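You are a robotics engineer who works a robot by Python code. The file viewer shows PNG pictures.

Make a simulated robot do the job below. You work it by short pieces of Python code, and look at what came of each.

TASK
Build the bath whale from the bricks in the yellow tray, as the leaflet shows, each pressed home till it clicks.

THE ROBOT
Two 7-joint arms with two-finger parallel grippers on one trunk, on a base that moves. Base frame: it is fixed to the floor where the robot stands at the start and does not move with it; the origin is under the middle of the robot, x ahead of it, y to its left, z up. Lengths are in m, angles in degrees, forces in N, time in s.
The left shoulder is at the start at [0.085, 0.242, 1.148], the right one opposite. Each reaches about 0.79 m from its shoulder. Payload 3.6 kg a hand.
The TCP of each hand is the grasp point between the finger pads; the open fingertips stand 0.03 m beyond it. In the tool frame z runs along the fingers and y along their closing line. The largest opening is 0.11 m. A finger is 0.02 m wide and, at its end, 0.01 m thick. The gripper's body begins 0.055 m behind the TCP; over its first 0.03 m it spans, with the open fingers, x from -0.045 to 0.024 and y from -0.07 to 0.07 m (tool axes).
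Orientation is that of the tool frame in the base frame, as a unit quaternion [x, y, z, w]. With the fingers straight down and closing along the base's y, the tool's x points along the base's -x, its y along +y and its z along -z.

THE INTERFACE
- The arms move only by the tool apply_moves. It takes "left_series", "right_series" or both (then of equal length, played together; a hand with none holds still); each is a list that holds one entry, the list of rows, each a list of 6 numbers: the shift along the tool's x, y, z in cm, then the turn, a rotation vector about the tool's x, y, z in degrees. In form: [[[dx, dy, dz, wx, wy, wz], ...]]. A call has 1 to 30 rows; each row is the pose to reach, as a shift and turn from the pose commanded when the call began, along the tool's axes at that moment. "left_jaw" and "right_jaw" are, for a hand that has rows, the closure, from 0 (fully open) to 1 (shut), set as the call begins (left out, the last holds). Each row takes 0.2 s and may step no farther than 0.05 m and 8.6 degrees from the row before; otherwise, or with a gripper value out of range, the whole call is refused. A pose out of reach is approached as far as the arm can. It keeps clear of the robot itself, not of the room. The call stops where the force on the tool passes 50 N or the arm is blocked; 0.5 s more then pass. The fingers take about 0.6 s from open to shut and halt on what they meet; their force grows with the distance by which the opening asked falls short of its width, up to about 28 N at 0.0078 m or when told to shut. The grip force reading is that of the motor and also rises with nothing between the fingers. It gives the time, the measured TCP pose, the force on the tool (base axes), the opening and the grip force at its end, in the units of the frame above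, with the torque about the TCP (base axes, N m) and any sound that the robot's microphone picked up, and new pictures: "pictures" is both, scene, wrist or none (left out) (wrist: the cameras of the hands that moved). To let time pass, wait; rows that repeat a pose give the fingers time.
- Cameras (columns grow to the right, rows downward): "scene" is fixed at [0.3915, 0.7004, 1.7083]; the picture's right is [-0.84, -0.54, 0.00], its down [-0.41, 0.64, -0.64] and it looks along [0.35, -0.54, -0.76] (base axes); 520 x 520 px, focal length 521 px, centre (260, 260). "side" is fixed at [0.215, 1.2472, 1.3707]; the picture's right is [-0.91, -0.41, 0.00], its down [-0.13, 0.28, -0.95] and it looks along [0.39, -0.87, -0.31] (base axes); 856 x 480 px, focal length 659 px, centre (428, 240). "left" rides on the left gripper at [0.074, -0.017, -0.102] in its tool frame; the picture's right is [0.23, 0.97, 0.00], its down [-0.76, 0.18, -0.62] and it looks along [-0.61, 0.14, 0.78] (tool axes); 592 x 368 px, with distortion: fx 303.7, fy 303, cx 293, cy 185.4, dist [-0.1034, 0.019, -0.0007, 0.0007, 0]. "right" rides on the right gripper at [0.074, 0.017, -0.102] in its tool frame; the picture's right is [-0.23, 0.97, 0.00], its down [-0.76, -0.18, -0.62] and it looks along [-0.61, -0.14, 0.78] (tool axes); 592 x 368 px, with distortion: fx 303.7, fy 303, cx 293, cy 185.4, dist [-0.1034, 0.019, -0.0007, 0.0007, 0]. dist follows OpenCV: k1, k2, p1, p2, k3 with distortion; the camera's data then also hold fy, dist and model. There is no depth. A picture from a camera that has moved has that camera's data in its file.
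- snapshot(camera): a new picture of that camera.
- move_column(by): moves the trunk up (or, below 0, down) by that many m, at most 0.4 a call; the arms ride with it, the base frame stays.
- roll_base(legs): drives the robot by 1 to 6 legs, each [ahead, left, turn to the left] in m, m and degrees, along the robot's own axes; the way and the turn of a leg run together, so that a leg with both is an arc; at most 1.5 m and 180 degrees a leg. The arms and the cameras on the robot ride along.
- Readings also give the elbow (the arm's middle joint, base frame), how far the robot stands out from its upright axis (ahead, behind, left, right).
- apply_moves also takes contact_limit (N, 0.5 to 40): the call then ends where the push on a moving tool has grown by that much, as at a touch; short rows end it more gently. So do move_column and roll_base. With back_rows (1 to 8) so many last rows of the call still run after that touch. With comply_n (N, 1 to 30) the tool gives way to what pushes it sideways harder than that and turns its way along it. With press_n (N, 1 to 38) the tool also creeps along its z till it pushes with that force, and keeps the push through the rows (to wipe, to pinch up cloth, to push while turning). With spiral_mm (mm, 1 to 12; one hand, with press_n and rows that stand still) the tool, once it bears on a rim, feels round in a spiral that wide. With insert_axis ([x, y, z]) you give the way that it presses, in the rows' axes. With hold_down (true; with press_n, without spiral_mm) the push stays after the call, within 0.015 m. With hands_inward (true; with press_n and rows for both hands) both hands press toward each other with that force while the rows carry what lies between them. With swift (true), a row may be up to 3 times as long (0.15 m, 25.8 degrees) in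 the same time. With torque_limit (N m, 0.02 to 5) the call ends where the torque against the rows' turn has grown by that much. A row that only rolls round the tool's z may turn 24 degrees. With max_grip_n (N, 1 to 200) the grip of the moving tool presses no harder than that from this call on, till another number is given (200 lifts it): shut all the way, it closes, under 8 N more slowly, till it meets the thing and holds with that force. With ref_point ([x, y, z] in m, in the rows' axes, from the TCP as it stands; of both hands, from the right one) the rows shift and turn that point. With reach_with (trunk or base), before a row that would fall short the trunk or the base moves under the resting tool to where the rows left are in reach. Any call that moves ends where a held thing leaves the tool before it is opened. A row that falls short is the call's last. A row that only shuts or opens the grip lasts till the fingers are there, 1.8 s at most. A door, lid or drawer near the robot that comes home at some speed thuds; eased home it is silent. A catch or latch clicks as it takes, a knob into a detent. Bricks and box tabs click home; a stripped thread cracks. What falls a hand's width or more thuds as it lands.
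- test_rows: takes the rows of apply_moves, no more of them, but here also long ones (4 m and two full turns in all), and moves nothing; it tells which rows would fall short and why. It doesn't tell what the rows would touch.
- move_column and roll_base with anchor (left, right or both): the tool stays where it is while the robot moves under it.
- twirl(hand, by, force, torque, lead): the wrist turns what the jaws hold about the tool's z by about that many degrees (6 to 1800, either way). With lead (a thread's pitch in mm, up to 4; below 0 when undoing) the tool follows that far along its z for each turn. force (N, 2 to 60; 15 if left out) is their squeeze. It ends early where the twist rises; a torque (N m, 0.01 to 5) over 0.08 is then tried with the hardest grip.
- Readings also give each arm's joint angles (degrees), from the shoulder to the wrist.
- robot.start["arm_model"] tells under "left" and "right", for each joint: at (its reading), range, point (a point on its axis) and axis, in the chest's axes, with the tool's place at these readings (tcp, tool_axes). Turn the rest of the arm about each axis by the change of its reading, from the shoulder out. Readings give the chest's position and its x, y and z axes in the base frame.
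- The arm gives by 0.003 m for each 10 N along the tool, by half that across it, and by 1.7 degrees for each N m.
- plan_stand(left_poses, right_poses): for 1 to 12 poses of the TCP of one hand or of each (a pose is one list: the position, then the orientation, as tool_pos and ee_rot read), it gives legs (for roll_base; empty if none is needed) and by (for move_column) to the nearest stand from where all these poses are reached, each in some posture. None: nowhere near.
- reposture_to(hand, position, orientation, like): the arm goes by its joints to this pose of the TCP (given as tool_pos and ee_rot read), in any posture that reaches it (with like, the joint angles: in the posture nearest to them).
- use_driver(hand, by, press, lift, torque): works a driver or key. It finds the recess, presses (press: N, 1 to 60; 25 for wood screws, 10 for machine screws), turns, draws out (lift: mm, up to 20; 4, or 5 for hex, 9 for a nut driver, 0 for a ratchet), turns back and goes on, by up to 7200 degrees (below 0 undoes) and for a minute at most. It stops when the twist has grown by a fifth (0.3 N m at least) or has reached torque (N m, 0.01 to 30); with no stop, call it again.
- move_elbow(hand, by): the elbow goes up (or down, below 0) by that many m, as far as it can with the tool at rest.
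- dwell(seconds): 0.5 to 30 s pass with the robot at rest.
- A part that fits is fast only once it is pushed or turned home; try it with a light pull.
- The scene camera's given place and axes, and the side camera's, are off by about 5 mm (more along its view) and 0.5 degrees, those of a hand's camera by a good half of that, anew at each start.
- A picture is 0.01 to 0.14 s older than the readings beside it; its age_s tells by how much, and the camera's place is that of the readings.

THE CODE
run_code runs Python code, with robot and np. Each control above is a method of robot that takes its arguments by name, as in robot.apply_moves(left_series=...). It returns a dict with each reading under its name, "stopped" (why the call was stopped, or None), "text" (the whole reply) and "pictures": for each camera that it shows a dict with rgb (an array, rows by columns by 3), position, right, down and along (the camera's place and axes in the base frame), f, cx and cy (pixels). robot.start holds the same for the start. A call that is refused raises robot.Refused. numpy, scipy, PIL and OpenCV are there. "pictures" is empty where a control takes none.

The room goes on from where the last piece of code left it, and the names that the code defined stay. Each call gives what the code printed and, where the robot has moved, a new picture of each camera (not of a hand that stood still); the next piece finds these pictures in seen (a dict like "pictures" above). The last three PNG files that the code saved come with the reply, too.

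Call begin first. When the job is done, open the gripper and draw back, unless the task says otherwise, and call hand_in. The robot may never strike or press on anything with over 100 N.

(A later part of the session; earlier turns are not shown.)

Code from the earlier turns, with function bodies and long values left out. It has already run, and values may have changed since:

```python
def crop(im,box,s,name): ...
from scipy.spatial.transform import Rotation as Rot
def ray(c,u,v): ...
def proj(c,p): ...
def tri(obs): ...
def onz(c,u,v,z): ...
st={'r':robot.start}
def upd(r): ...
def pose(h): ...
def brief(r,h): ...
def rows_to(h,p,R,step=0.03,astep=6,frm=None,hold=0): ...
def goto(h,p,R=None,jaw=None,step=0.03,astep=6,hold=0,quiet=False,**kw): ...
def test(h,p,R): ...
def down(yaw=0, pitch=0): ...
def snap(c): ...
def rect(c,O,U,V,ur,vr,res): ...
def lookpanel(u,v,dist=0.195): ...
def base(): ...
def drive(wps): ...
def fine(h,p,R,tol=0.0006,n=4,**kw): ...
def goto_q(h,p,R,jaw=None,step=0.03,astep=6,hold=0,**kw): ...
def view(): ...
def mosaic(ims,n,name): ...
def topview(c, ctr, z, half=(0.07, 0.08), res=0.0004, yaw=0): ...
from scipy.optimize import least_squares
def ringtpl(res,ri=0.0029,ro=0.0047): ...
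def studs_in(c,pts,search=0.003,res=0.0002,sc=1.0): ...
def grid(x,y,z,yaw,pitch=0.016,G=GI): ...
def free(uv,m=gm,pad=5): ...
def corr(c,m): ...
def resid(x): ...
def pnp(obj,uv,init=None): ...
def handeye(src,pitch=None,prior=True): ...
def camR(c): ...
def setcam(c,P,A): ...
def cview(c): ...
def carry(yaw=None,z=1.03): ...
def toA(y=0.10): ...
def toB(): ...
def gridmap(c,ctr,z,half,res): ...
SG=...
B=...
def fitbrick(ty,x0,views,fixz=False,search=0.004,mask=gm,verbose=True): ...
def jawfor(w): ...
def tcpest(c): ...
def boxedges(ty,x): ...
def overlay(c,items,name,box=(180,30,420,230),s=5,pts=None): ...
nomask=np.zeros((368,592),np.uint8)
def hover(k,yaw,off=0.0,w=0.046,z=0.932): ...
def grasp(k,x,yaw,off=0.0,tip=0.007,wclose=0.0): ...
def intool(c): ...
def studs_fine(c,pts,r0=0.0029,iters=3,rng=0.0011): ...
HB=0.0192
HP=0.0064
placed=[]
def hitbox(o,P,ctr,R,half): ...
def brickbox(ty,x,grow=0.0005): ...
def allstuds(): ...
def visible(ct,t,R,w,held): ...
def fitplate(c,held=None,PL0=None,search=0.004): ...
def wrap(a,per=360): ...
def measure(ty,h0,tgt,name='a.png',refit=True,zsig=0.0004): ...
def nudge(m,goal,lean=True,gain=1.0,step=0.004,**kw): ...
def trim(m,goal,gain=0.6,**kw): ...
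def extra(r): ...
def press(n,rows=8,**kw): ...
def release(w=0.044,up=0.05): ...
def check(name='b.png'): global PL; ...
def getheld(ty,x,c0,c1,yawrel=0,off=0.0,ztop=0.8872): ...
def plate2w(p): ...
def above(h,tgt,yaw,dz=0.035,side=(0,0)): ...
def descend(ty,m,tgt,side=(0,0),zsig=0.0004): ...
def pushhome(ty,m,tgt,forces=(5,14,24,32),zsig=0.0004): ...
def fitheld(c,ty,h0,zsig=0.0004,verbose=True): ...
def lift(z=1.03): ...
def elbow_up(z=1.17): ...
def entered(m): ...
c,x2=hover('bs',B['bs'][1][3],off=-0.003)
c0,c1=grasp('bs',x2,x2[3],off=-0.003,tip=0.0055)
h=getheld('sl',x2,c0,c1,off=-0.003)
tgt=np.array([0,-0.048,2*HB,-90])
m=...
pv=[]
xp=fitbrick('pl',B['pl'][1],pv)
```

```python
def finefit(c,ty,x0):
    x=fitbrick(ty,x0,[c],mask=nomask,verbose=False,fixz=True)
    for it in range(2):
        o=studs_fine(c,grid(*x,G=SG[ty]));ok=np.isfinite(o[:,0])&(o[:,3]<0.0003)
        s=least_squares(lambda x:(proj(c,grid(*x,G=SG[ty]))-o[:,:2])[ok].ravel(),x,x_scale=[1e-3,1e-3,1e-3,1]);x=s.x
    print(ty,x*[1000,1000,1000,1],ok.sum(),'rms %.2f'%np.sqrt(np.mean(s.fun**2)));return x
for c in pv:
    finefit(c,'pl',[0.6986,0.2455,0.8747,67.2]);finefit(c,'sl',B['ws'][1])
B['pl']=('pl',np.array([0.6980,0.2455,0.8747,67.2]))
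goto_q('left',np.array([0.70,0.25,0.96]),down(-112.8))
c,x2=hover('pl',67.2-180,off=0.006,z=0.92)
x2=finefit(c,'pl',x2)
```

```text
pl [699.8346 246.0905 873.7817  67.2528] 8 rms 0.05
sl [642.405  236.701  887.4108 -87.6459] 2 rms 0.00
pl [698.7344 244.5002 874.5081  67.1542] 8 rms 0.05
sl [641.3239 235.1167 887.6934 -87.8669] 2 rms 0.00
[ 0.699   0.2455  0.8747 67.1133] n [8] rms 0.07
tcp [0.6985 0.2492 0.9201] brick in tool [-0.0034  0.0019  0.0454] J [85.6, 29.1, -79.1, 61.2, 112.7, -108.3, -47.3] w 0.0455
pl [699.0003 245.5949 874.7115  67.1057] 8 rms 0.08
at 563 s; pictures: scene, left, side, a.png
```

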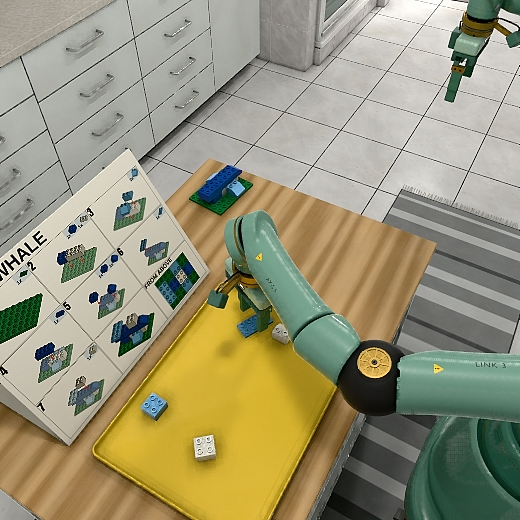

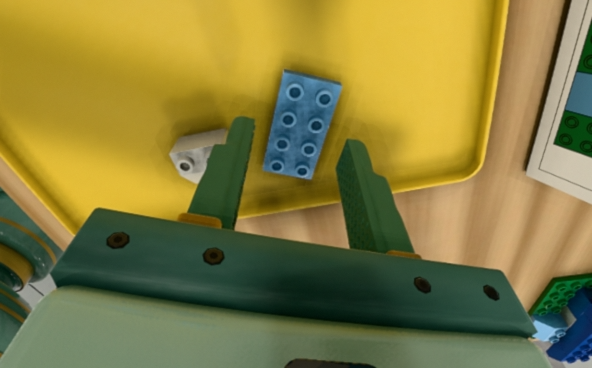

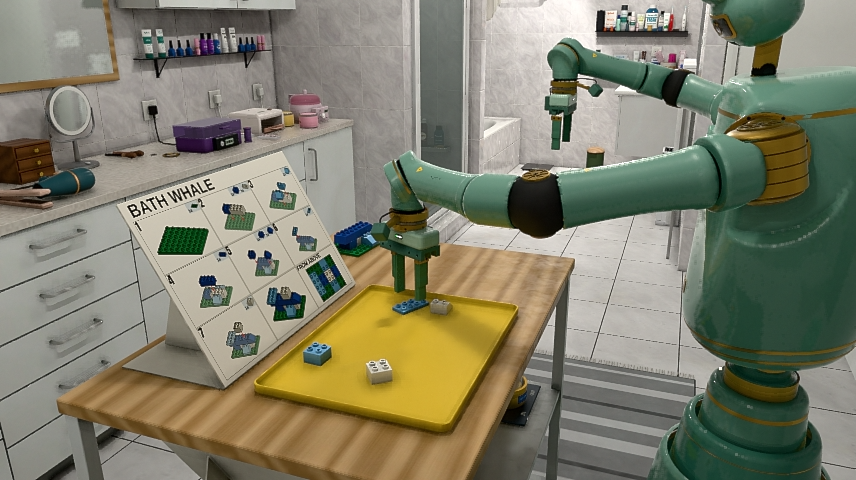

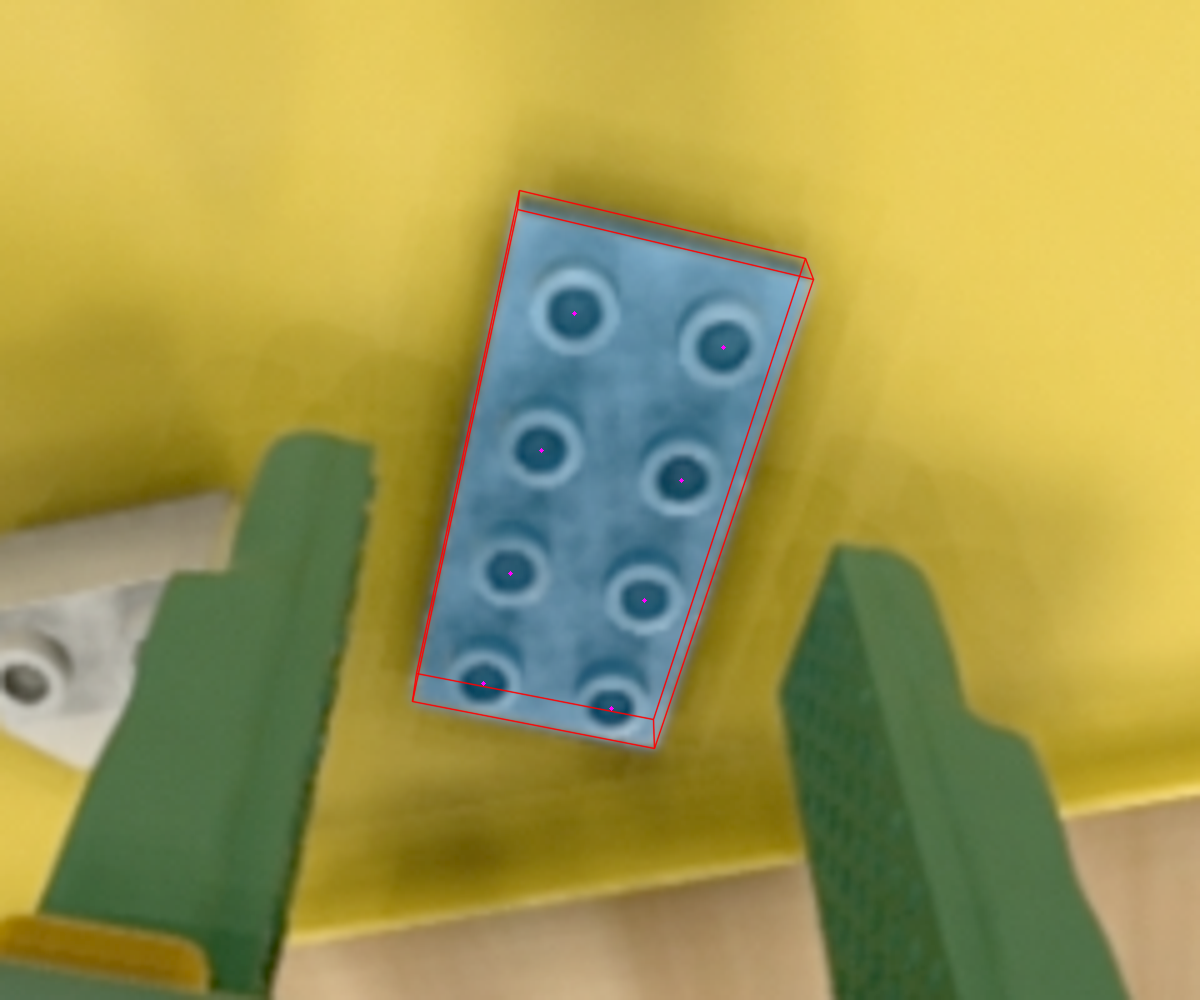

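```python
def rel(d,n=1,hold=1,**kw):
    rows=[[float(v) for v in np.r_[np.array(d)*100*(i+1)/n,0,0,0]] for i in range(n)]
    r=upd(robot.apply_moves(left_series=[rows+[rows[-1]]*hold],**kw));return r
def grasp_low(p,yaw,back=0.0007):
    p=np.array([p[0],p[1],0.899])
    r=goto_q('left',p,down(yaw),step=0.005,hold=1,contact_limit=4)
    if r['stopped']:brief(r,'left');return None
    fine('left',p,down(yaw),tol=0.001,n=2)
    r=rel([0,0,0.009],n=12,hold=0,contact_limit=2);brief(r,'left')
    if r['left_tool_pos'][2]>0.8955: print('too high');return None
    rel([0,0,-back])
    r=upd(robot.apply_moves(left_series=[[[0]*6]*6],left_jaw=1.0,max_grip_n=8));brief(r,'left')
    r=upd(robot.apply_moves(left_series=[[[0]*6]*4],left_jaw=1.0,max_grip_n=200));brief(r,'left')
    c0=cview(view())
    rel([0,0,-0.04],n=8);c1=cview(view());brief(st['r'],'left');return c0,c1
p=x2[:3]+Rot.from_euler('z',x2[3],degrees=True).apply([0.006,0,0])
c0,c1=grasp_low(p,x2[3]-180)
h=getheld('pl',x2,c0,c1,off=-0.006,ztop=0.8744)
```

```text
t 568.2 stop stopped in row 9 (left hand): the force on the tool changed by as much as was asked; the commanded pose now lies on the row's line, as far along as the tool got pos [0.7018 0.2496 0.8951] F [0.1, -0.5, 0.2] T [-0.03, -0.02, 0.0] w 0.0455 gf 0.1 J [82.9, 27.8, -78.4, 58.2, 109.2, -104.7, -50.9]
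t 571.2 stop None pos [0.7017 0.2492 0.8946] F [0.5, 0.3, 0.5] T [0.04, -0.07, 0.02] w 0.0316 gf 8.5 J [83.0, 27.6, -78.4, 57.9, 109.5, -105.0, -50.9]
t 572.1 stop None pos [0.7014 0.2487 0.8948] F [-0.5, -0.4, -0.9] T [-0.03, 0.02, -0.02] w 0.0308 gf 27.2 J [83.0, 27.7, -78.4, 58.0, 109.5, -105.0, -50.8]
t 575.1 stop None pos [0.7032 0.2522 0.9336] F [-0.8, -0.5, -0.5] T [-0.01, 0.07, 0.01] w 0.0308 gf 27.2 J [86.7, 28.9, -78.2, 60.3, 113.9, -110.2, -47.4]
held [  5.115    0.4035 -20.2739  -0.1967] n 8 rms 0.08
at 575 s; pictures: scene, left, side, b.png
```

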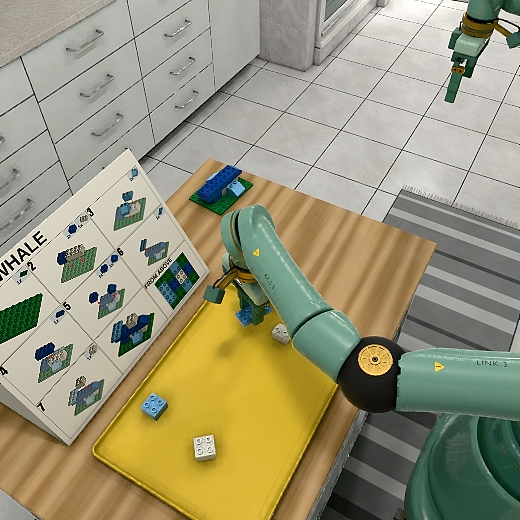

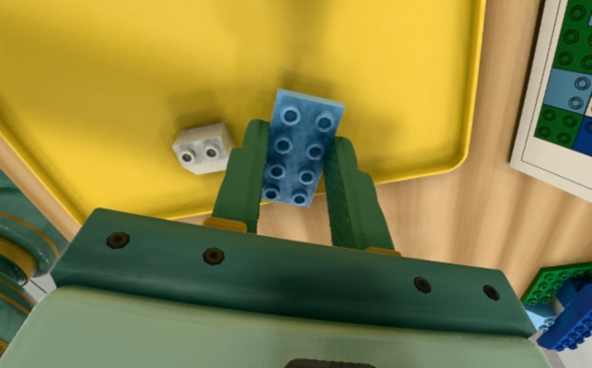

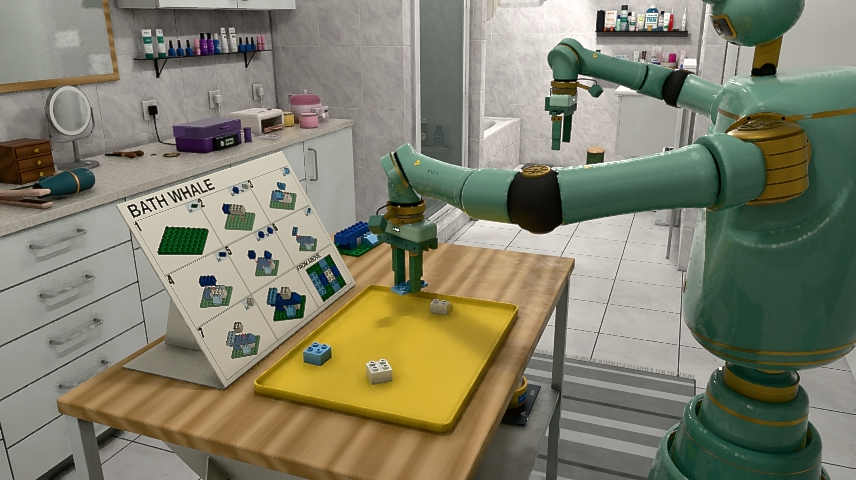

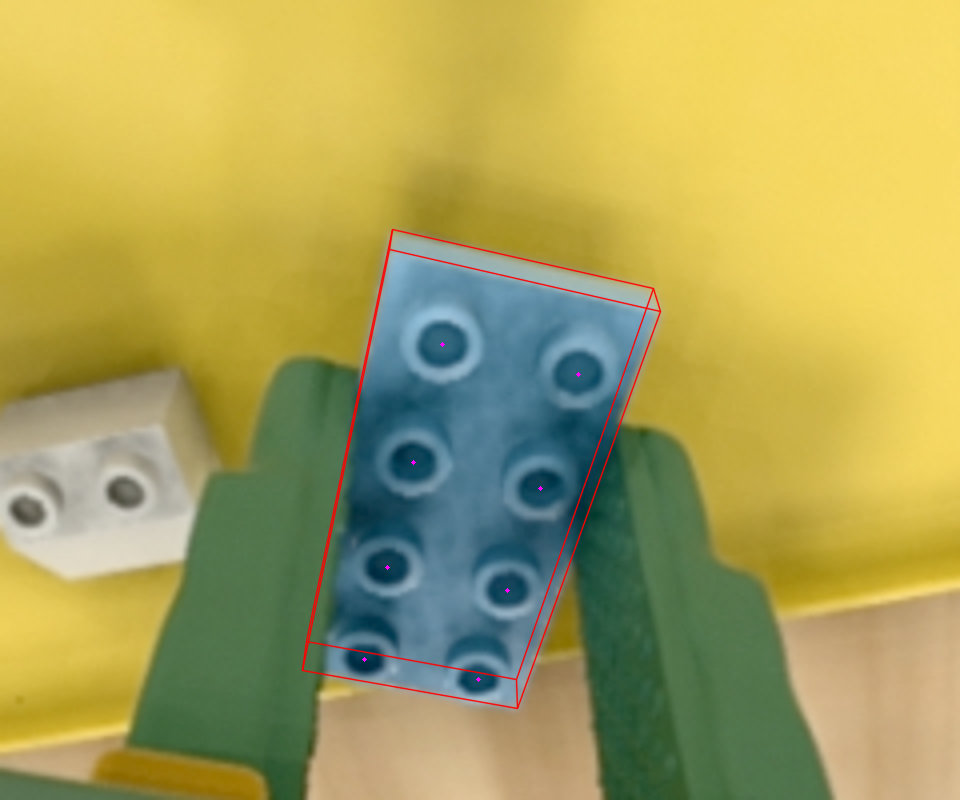

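```python
goto_q('left',np.array([0.63,0.34,0.935]),down(-90),hold=1)
goto_q('left',np.array([0.63,0.34,0.901]),down(-90),step=0.006,hold=1,contact_limit=4)
r=rel([0,0,0.011],n=14,hold=0,contact_limit=2.5);brief(r,'left');extra(r)
tp=pose('left')[0]
r=rel([0,0,0],hold=4,left_jaw=jawfor(0.046));extra(r)
r=rel([0,0,-0.04],n=8);extra(r)
B['pl']=('pl',np.array([tp[0],tp[1]-0.005,0.8745,90.]))
goto_q('left',np.array([0.63,0.335,0.95]),down(-45))
c,x2=hover('pl',0,w=0.08,z=0.92)
x2=finefit(c,'pl',x2)
```

```text
t 581.1 stop stopped in row 9 (left hand): the force on the tool changed by as much as was asked; the commanded pose now lies on the row's line, as far along as the tool got pos [0.6323 0.3414 0.8955] F [-0.2, 0.2, 1.1] T [-0.09, 0.01, 0.0] w 0.0308 gf 26.5 J [80.5, 49.8, -79.9, 81.6, 110.9, -102.1, -27.6]
   >> stopped in row 9 (left hand): the force on the tool changed by as much as was asked; the commanded pose now lies on the row's line, as far along as the tool got
[ 0.6325  0.3355  0.8745 89.9248] n [8] rms 0.11
tcp [0.6339 0.3352 0.9195] brick in tool [0.0013 0.0003 0.045 ] J [90.6, 49.8, -91.0, 82.0, 116.9, -99.8, 62.8] w 0.0798
pl [632.5741 335.5614 873.7645  89.9687] 8 rms 0.08
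at 591 s; pictures: scene, left, side, a.png
```

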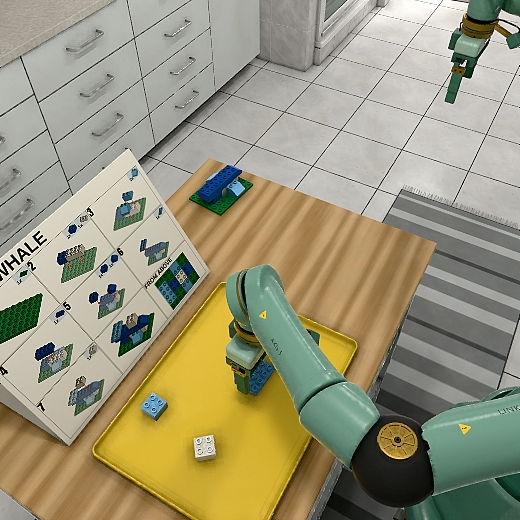

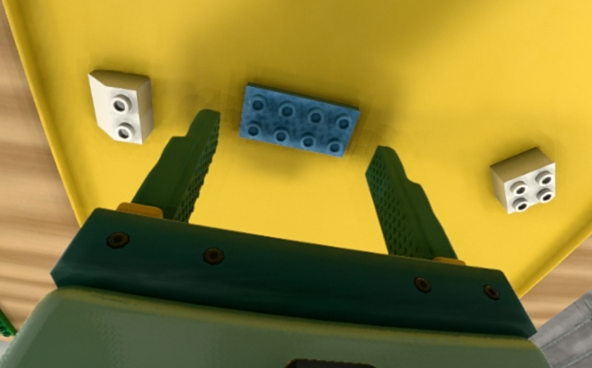

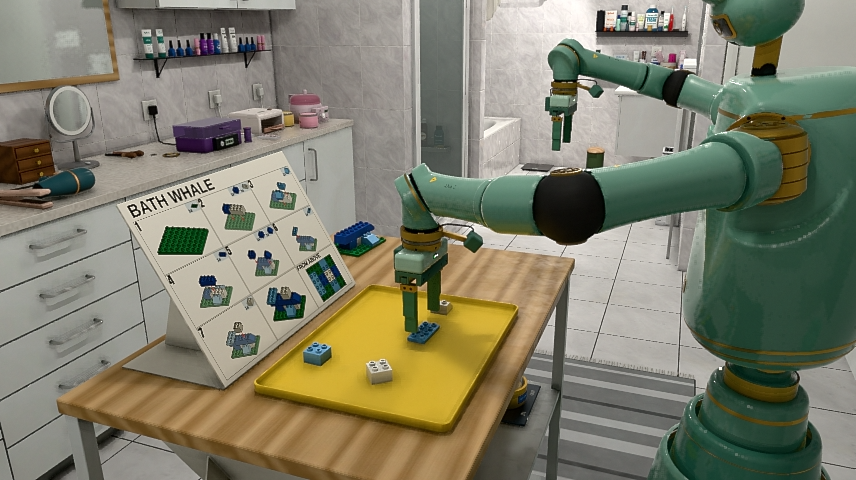

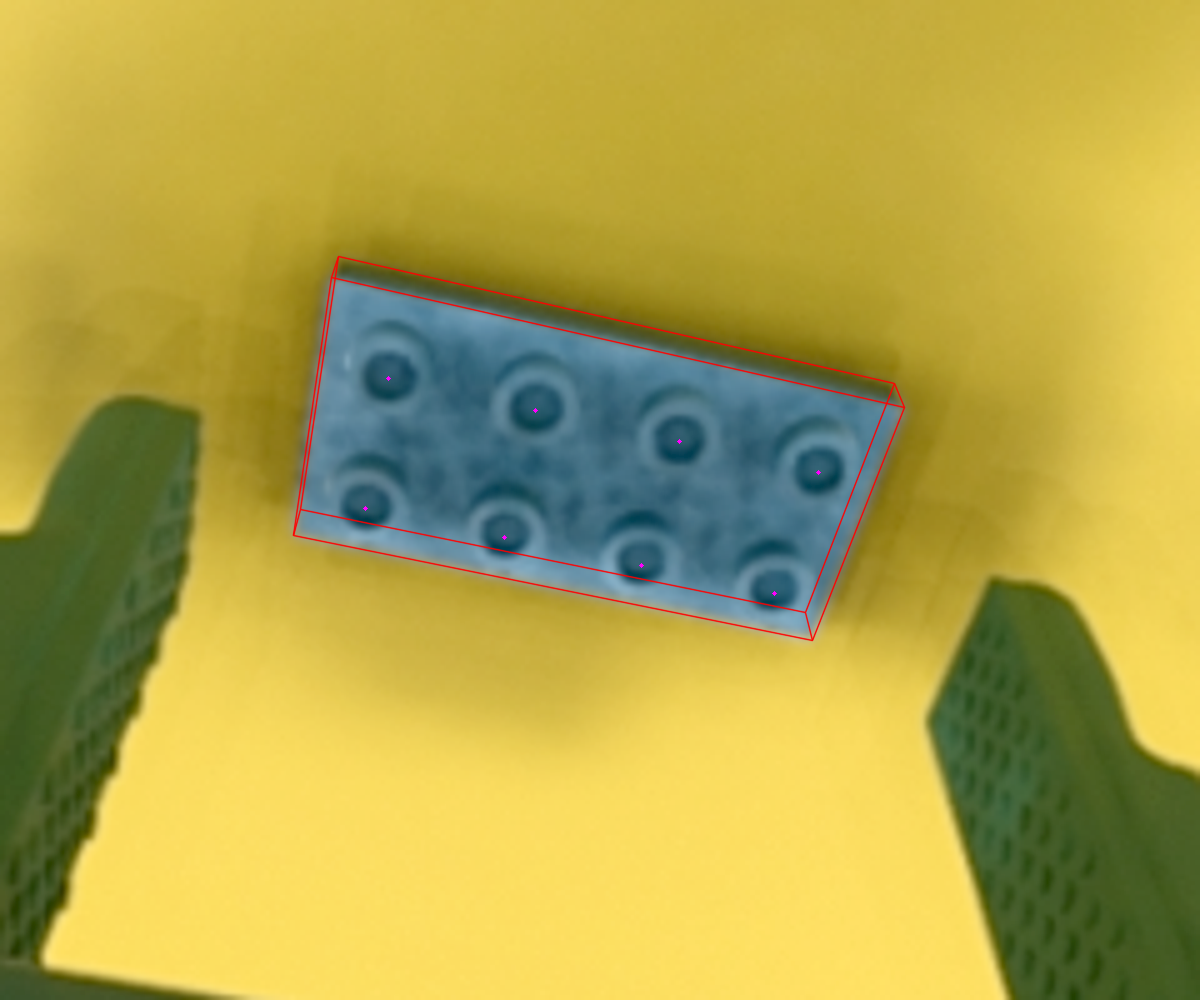

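```python
cc=grasp_low(x2[:3]+[0.0015,0,0],x2[3]-90,back=0.0003)
c0,c1=cc
h=fitbrick('pl',[-0.0015,0.0004,0.8742-tcpest(c0)[0][2],90],[intool(c1)],fixz=True,mask=nomask);h[3]=90
h=fitheld(c1,'pl',h,zsig=0.001);overlay(intool(c1),[('pl',h)],'b.png',s=4)
lift();carry(-30);elbow_up();toB()
tgt=np.array([0,0.048,2*HB+HP,0]);above(h,tgt,-90,dz=0.028)
m=measure('pl',h,tgt);print(st['r']['left_elbow'],st['r']['left_grip_width'])
```

```text
t 596.5 stop stopped in row 9 (left hand): the force on the tool changed by as much as was asked; the commanded pose now lies on the row's line, as far along as the tool got pos [0.6349 0.3361 0.8941] F [0.8, 0.2, -0.2] T [-0.01, 0.01, 0.02] w 0.0798 gf 0.0 J [87.4, 49.0, -90.7, 80.6, 113.5, -96.2, 60.4]
t 599.7 stop None pos [0.6347 0.3362 0.8946] F [1.0, -0.3, 2.6] T [0.08, -0.06, -0.03] w 0.0634 gf 8.9 J [87.4, 49.2, -90.6, 80.9, 113.3, -96.0, 60.4]
t 600.6 stop None pos [0.6346 0.337  0.8948] F [0.1, 1.7, 0.5] T [0.0, 0.01, 0.0] w 0.0627 gf 27.2 J [87.4, 49.3, -90.6, 81.1, 113.2, -95.9, 60.5]
t 603.6 stop None pos [0.6322 0.3354 0.9348] F [-0.1, -1.4, -0.2] T [-0.03, 0.02, -0.02] w 0.0627 gf 26.7 J [91.9, 50.4, -90.2, 83.1, 118.3, -101.7, 63.6]
[-0.002   0.0004 -0.0205 89.7784] n [8] rms 0.40
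held [ -2.1557   0.4486 -20.5702  89.9146] n 8 rms 0.12
base [ 0.1036 -0.531   0.7   ] stopped None
base [ 0.5362 -0.5222 -0.4   ] stopped None
held [ -2.2406   0.4233 -20.4559  89.9911] n 8 rms 0.06
plate world [973.5643 -28.3689 870.9651  -2.3461] n 16 of 16 med res 0.12 tilt [-0.01  0.41]
OFFSET mm (plate frame) [-1.58  0.32 27.22] dyaw -0.19 lean [ 0.14 -0.19] F [0.9, -1.0, 0.6]
[0.686, 0.0219, 1.159] 0.0627
at 621 s; pictures: scene, right, left, side, b.png, a.png
```

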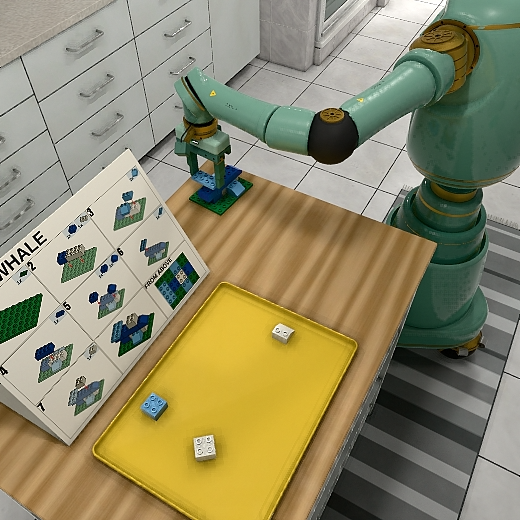

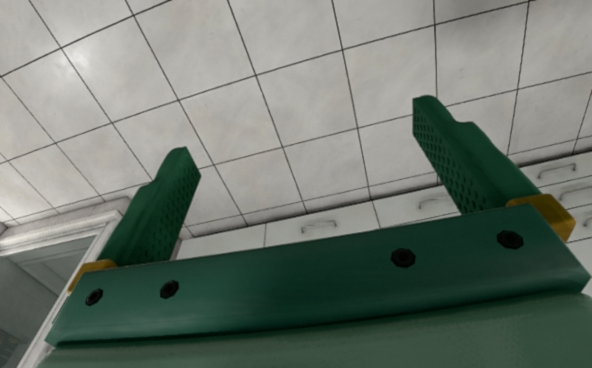

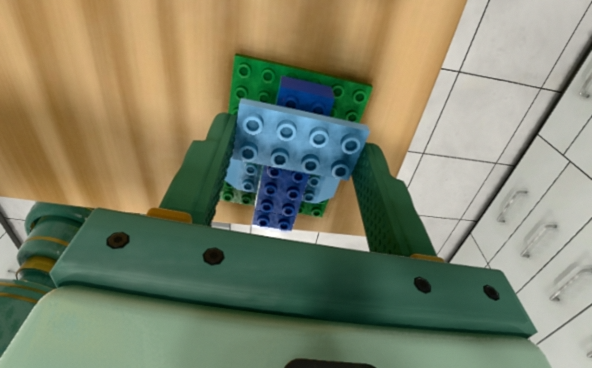

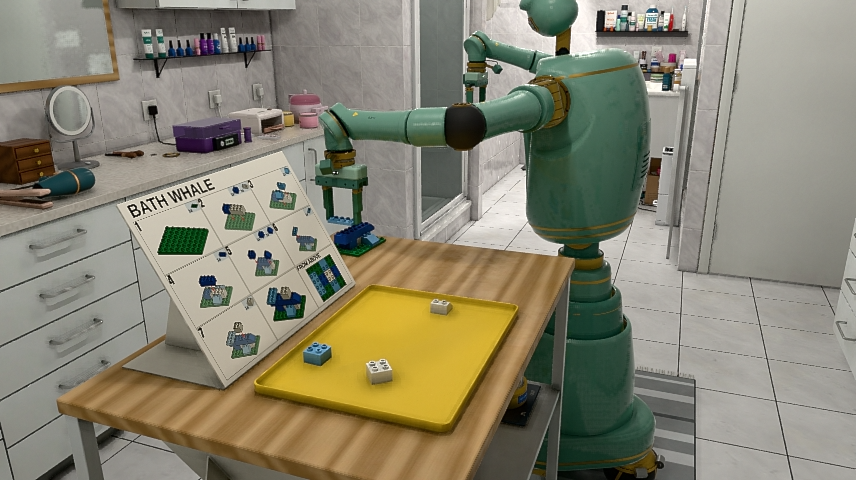

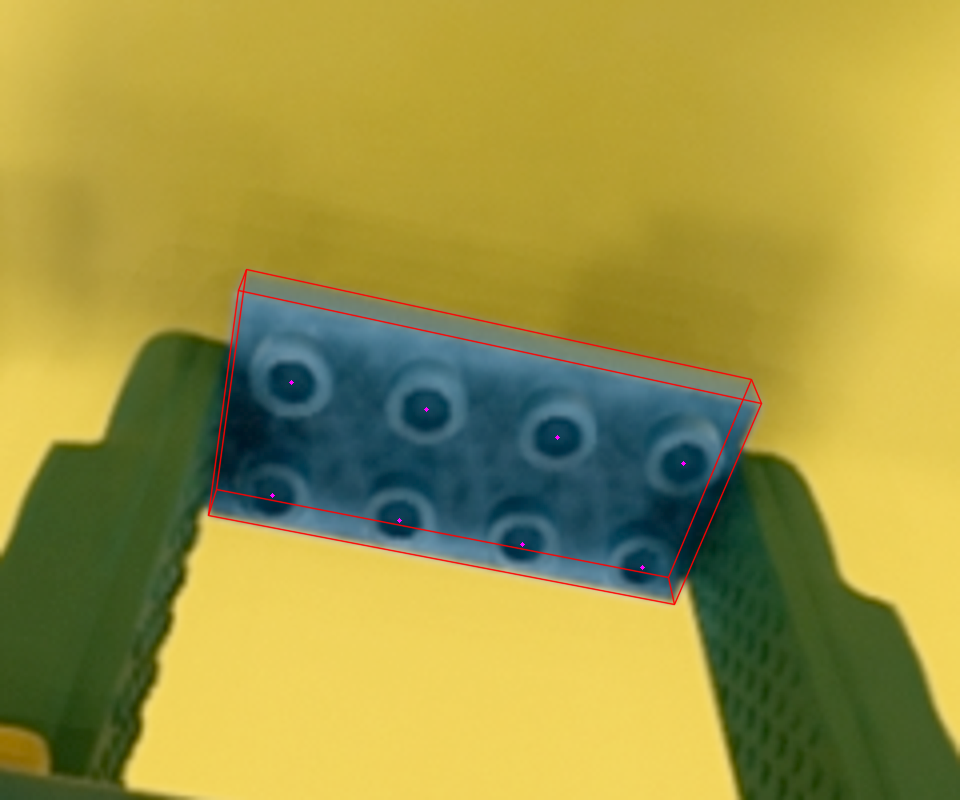

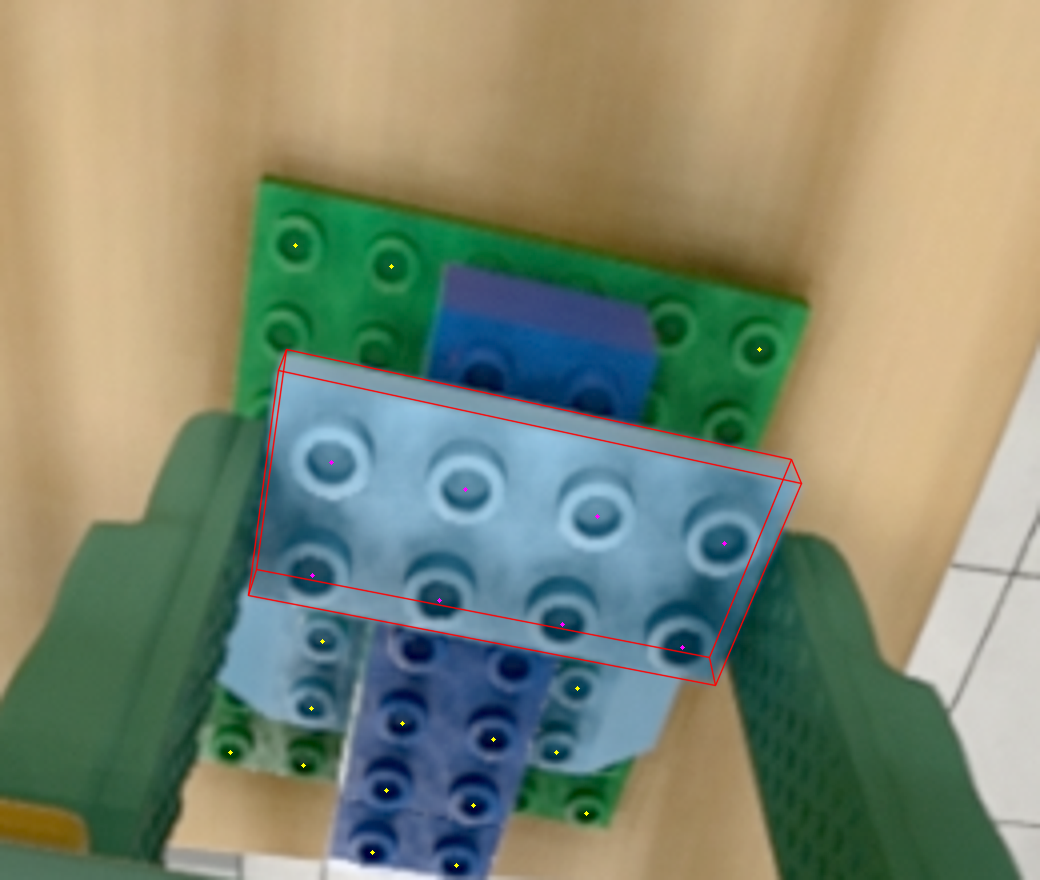

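```python
m=descend('pl',m,tgt)
if entered(m): m=pushhome('pl',m,tgt,forces=(4,10,14))
```

```text
held [ -2.2388   0.4231 -20.4501  89.9757] n 8 rms 0.06
plate world [973.7857 -26.6157 870.5885  -2.4255] n 17 of 17 med res 0.10 tilt [-0.    0.21]
OFFSET mm (plate frame) [ 1.02 -0.38 23.67] dyaw -0.23 lean [0.02 0.32] F [-0.1, 0.2, -0.6]
held [ -2.2378   0.426  -20.4583  89.9781] n 8 rms 0.06
plate world [973.8172 -27.3285 870.2765  -2.3867] n 14 of 15 med res 0.11 tilt [0.02 0.16]
OFFSET mm (plate frame) [-0.12 -0.39 15.75] dyaw -0.23 lean [0.06 0.34] F [0.9, 0.0, -0.1]
held [ -2.244    0.4229 -20.4623  89.9607] n 8 rms 0.06
plate world [974.4489 -27.292  871.1187  -2.3036] n 12 of 13 med res 0.07 tilt [0.07 0.19]
OFFSET mm (plate frame) [0.03 0.2  8.07] dyaw 0.22 lean [0.   0.36] F [0.3, -0.2, -0.1]
held [ -2.2464   0.4247 -20.4613  89.9679] n 8 rms 0.06
plate world [973.6223 -27.4982 870.4655  -2.402 ] n 10 of 11 med res 0.12 tilt [0.05 0.23]
OFFSET mm (plate frame) [0.73 0.24 5.65] dyaw 0.28 lean [-0.04  0.31] F [-0.6, 0.1, 0.1]
held [ -2.2478   0.4231 -20.4562  89.9665] n 8 rms 0.06
plate world [972.8378 -26.3969 870.5552  -2.3647] n 12 of 13 med res 0.11 tilt [-0.02  0.13]
OFFSET mm (plate frame) [ 0.39 -0.28  6.28] dyaw 0.24 lean [0.06 0.24] F [0.1, 0.2, -0.6]
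held [ -2.2431   0.4202 -20.4637  89.9567] n 8 rms 0.06
plate world [973.231  -26.9641 870.5548  -2.3503] n 12 of 12 med res 0.08 tilt [0.04 0.24]
OFFSET mm (plate frame) [-0.59  0.09  5.72] dyaw -0.28 lean [0.09 0.31] F [0.7, -0.7, -0.3]
held [ -2.2341   0.4278 -20.4794  89.9606] n 8 rms 0.06
plate world [973.6481 -27.6353 870.2916  -2.3696] n 12 of 13 med res 0.12 tilt [0.14 0.27]
OFFSET mm (plate frame) [0.24 0.24 5.64] dyaw -0.27 lean [0.06 0.37] F [0.6, 0.3, 0.0]
held [ -2.2504   0.4238 -20.4439  89.9609] n 8 rms 0.06
plate world [973.3657 -27.7217 870.7871  -2.3964] n 11 of 11 med res 0.13 tilt [0.03 0.11]
OFFSET mm (plate frame) [-0.25 -0.27  5.17] dyaw 0.25 lean [0.08 0.34] F [0.0, 0.0, -0.2]
held [ -2.25     0.4206 -20.4529  89.967 ] n 8 rms 0.06
plate world [973.9397 -27.6183 871.1626  -2.2278] n 10 of 11 med res 0.10 tilt [-0.02  0.12]
OFFSET mm (plate frame) [ 0.17 -0.35  3.67] dyaw 0.07 lean [0.13 0.32] F [-0.5, -0.4, 0.2]
press 4 F [-0.5, 0.0, 4.4] T [0.01, 0.03, -0.01] z 0.9386 stop None
held [ -2.2173   0.4138 -20.4948  89.9554] n 8 rms 0.06
plate world [973.54   -26.7848 870.2919  -2.044 ] n 10 of 11 med res 0.10 tilt [0.01 0.15]
OFFSET mm (plate frame) [ 0.21 -0.41  2.99] dyaw -0.10 lean [0.05 0.24] F [-0.9, -1.2, 5.7]
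press 10 F [-1.4, 1.1, 9.6] T [0.03, 0.0, -0.01] z 0.9382 stop None
held [ -2.2204   0.4127 -20.49    89.9745] n 8 rms 0.06
plate world [973.5136 -26.7401 870.2609  -2.059 ] n 11 of 11 med res 0.12 tilt [0.11 0.22]
OFFSET mm (plate frame) [ 0.21 -0.36  2.64] dyaw -0.06 lean [0.01 0.18] F [-0.7, 0.9, 8.9]
press 14 F [-0.8, -1.2, 13.8] T [0.0, -0.04, -0.04] z 0.9353 stop None
   >> heard: click
held [ -2.2313   0.4141 -20.4747  89.9723] n 8 rms 0.07
plate world [973.8915 -27.4429 870.3906  -2.0232] n 12 of 12 med res 0.12 tilt [0.04 0.14]
OFFSET mm (plate frame) [ 0.22 -0.31 -0.15] dyaw -0.09 lean [-0.15  0.28] F [-0.9, -0.8, 13.4]
at 639 s; pictures: scene, left, side, a.png
```

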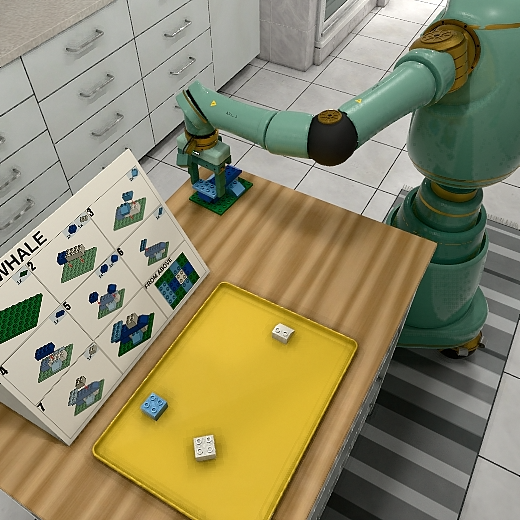

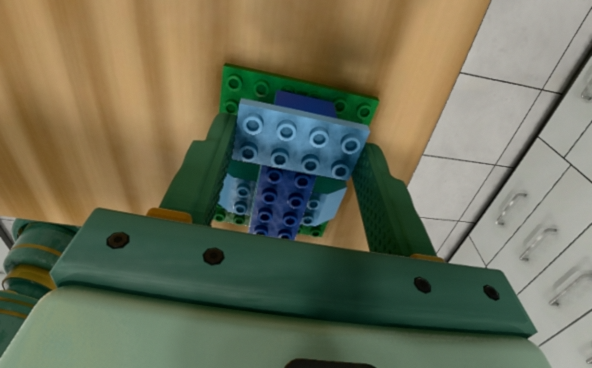

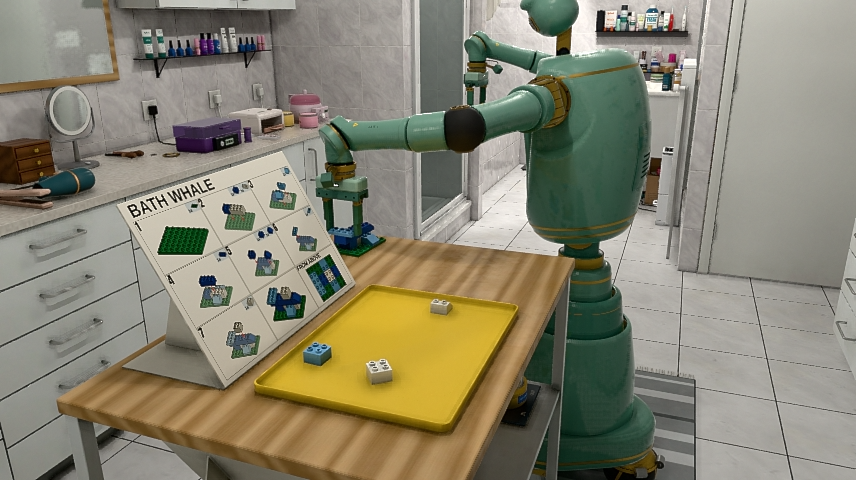

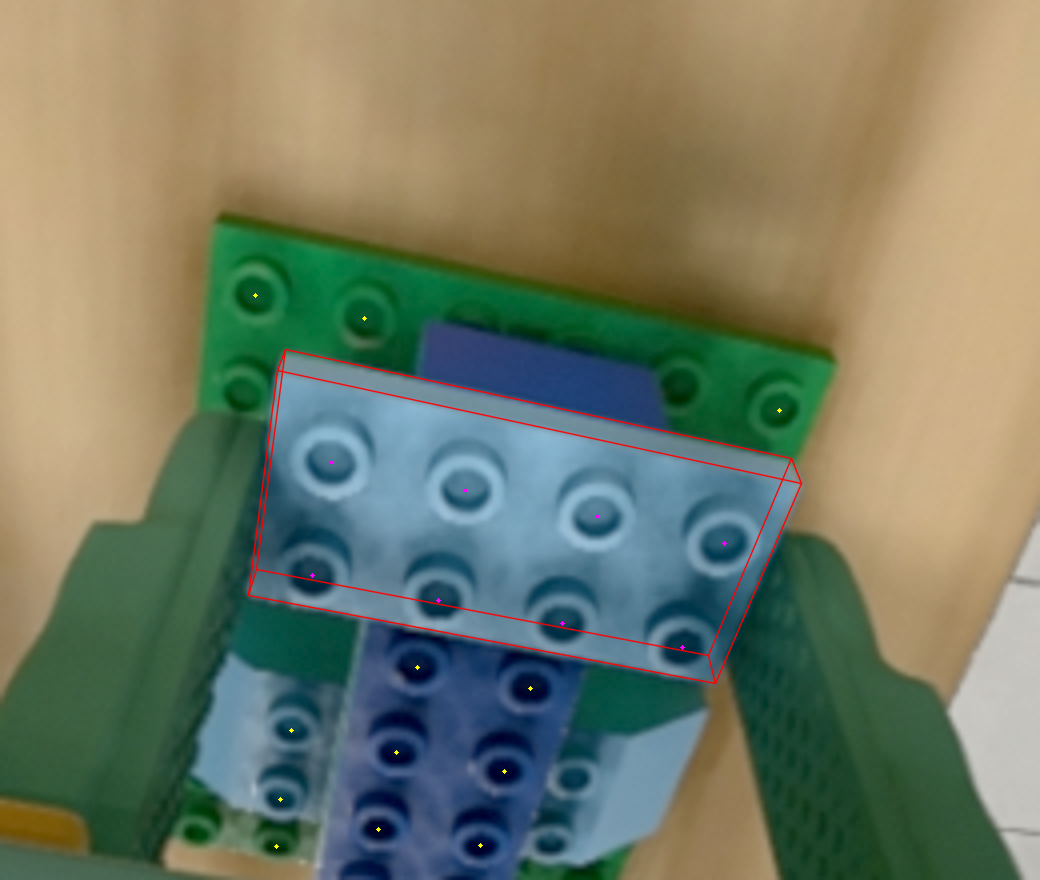

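```python
release(w=0.08);placed.append(('pl',tgt.copy()));f=check()
lift();carry(-20);elbow_up();toA(0.13)
B['w22']=('22',B['w22'][1]-[0,0,0,90])
c,x2=hover('w22',B['w22'][1][3]);print(st['r']['left_elbow'])
```

```text
press 2 F [-0.2, 1.2, 3.4] T [-0.04, -0.05, 0.0] z 0.9354 stop None
open 0.0799 [-0.8, 0.5, 0.0]
plate world [974.1043 -27.6192 870.7043  -2.2661] n 29 of 29 med res 0.17 tilt [0.24 0.29]
res of brick studs [0.2  0.09 0.24 0.12 0.22 0.18 0.14 0.16 0.18 0.19 0.15 0.17 0.19 0.39 0.17 0.15 0.06 0.18 0.19 0.34 0.3  0.37]
base [ 0.0902 -0.5344  0.4   ] stopped None
base [ 0.1096  0.1426 -0.    ] stopped None
[  0.635    0.4912   0.8868 -46.5825] n [4] rms 0.16
tcp [0.634  0.4925 0.9322] brick in tool [-0.0018 -0.0001  0.0454] J [82.9, 52.3, -77.4, 83.3, 116.0, -109.1, 18.8] w 0.0458
[0.3938, 0.6109, 1.1193]
at 660 s; pictures: scene, right, left, side, b.png, a.png
```

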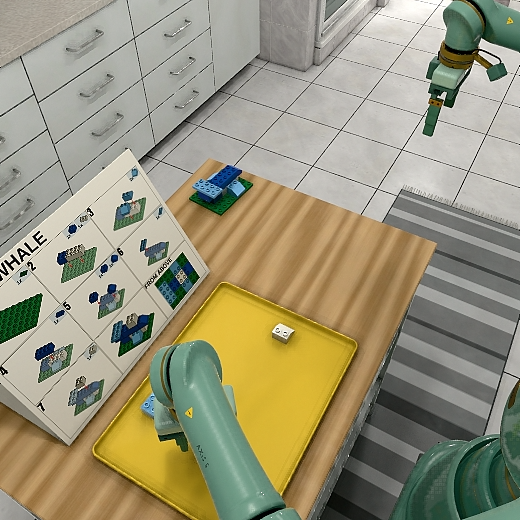

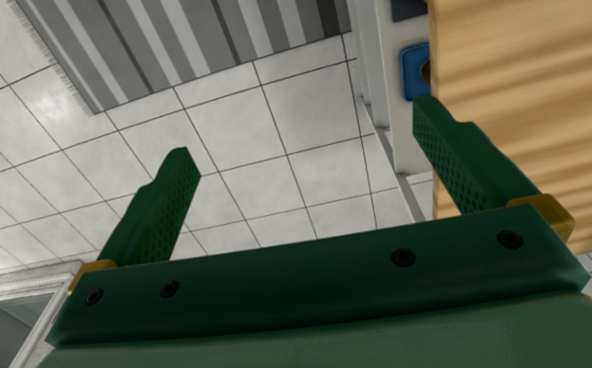

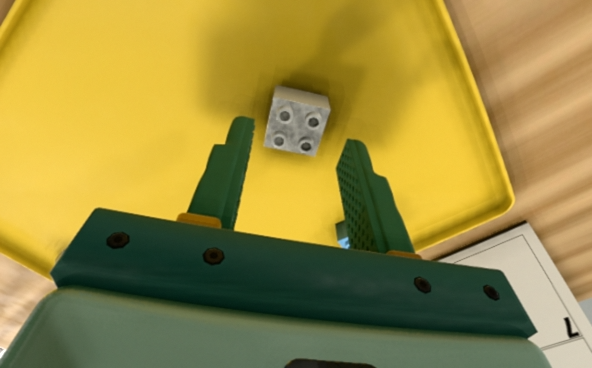

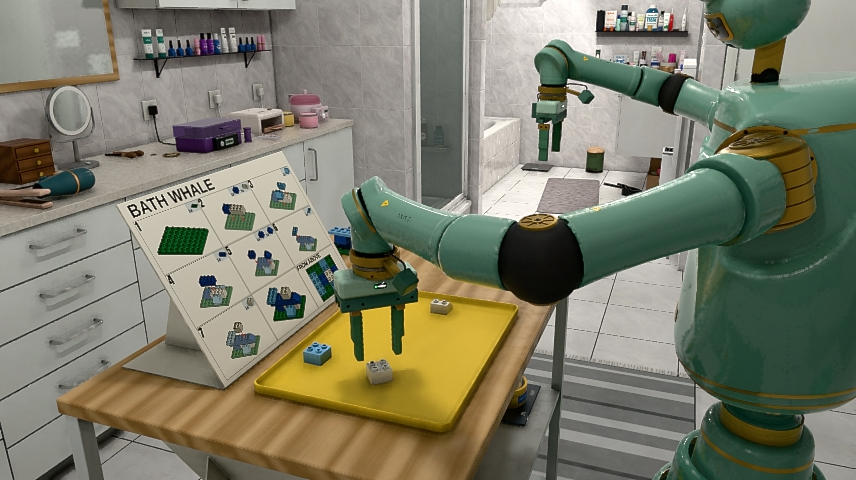

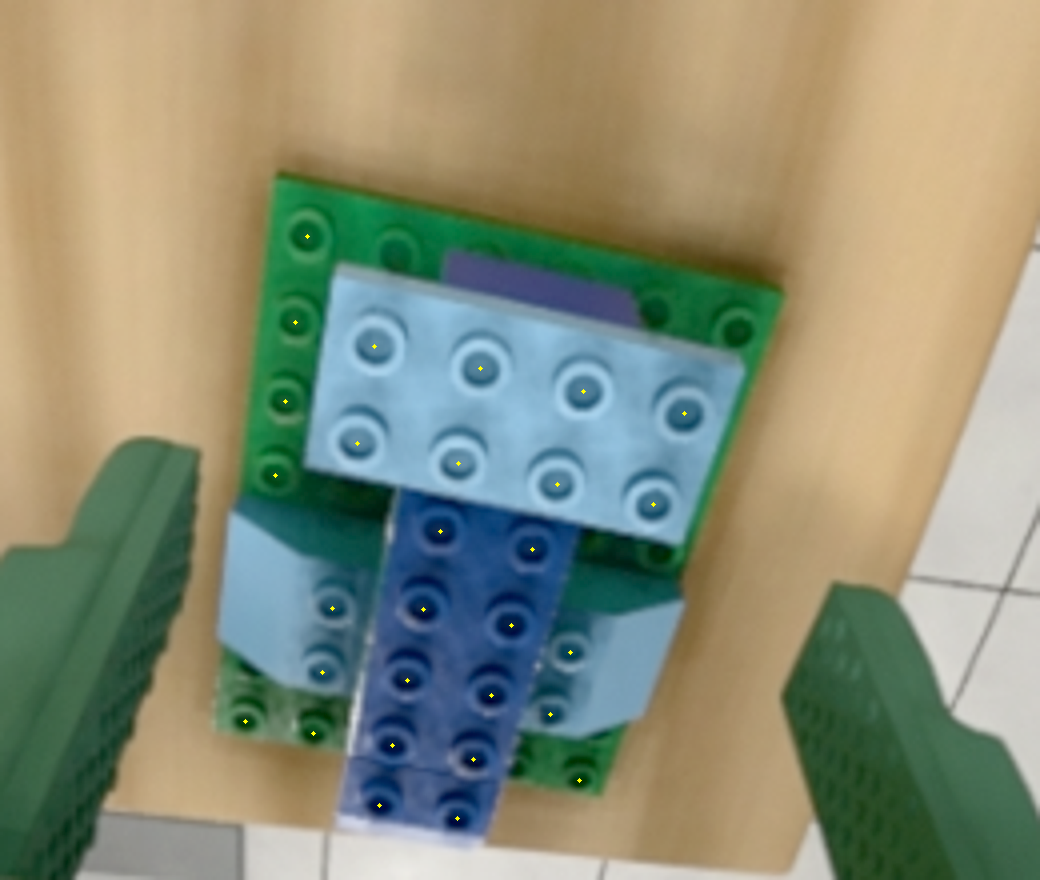

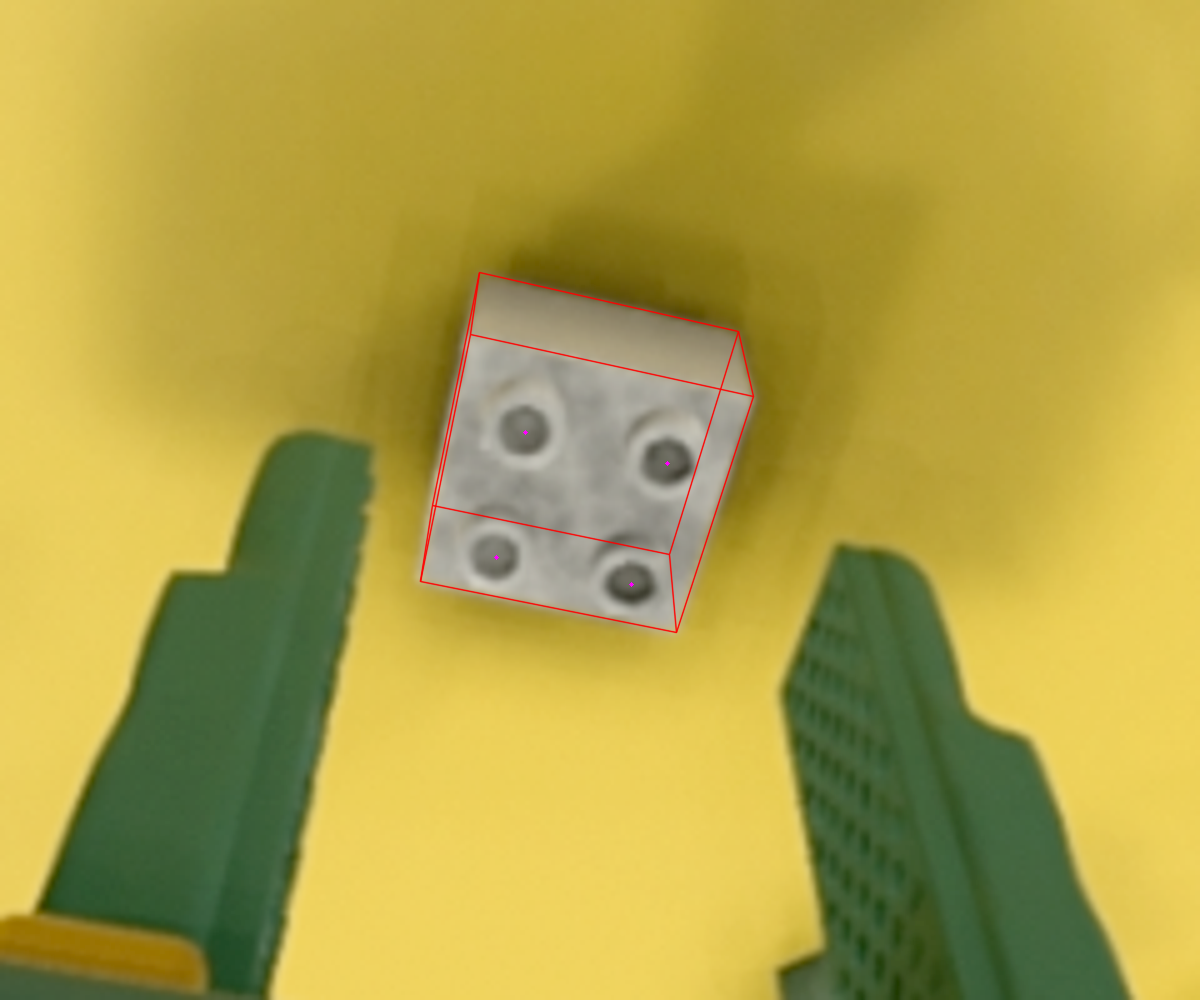

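```python
c0,c1=grasp('w22',x2,x2[3],tip=0.006);h=getheld('22',x2,c0,c1)
lift();carry(-45);elbow_up();toB()
tgt=np.array([0,-0.016,3*HB,90]);above(h,tgt,-90,dz=0.028)
m=measure('22',h,tgt);print(st['r']['left_elbow'])
```

```text
t 666.5 stop None pos [0.6367 0.4931 0.8983] F [-0.1, -0.2, -0.1] T [0.04, 0.02, 0.03] w 0.0311 gf 7.8 J [78.8, 51.2, -76.9, 81.2, 111.5, -104.0, 15.1]
t 667.4 stop None pos [0.6362 0.493  0.8984] F [-0.2, -0.9, 0.2] T [0.0, 0.0, 0.0] w 0.0305 gf 27.0 J [78.8, 51.3, -77.0, 81.4, 111.4, -104.0, 15.2]
t 670.0 stop None pos [0.6355 0.4917 0.9581] F [-0.3, 0.0, 0.1] T [0.0, 0.0, -0.03] w 0.0305 gf 26.8 J [85.6, 52.7, -77.0, 84.1, 119.4, -112.7, 20.8]
held [  0.2352   0.3967 -11.6832  -0.2761] n 4 rms 0.09
base [ 0.1047 -0.5094  0.5   ] stopped None
base [ 0.5572 -0.5213 -0.1   ] stopped None
held [  0.0785   0.3854 -11.3713  -0.0633] n 4 rms 0.09
plate world [972.8312 -27.8944 870.3934  -2.4341] n 14 of 14 med res 0.13 tilt [0.19 0.33]
OFFSET mm (plate frame) [ 1.54  1.94 28.18] dyaw 0.12 lean [-0.28  0.16] F [-0.1, 0.1, -0.4]
[0.6923, 0.0269, 1.1623]
at 687 s; pictures: scene, right, left, side, b.png, a.png
```

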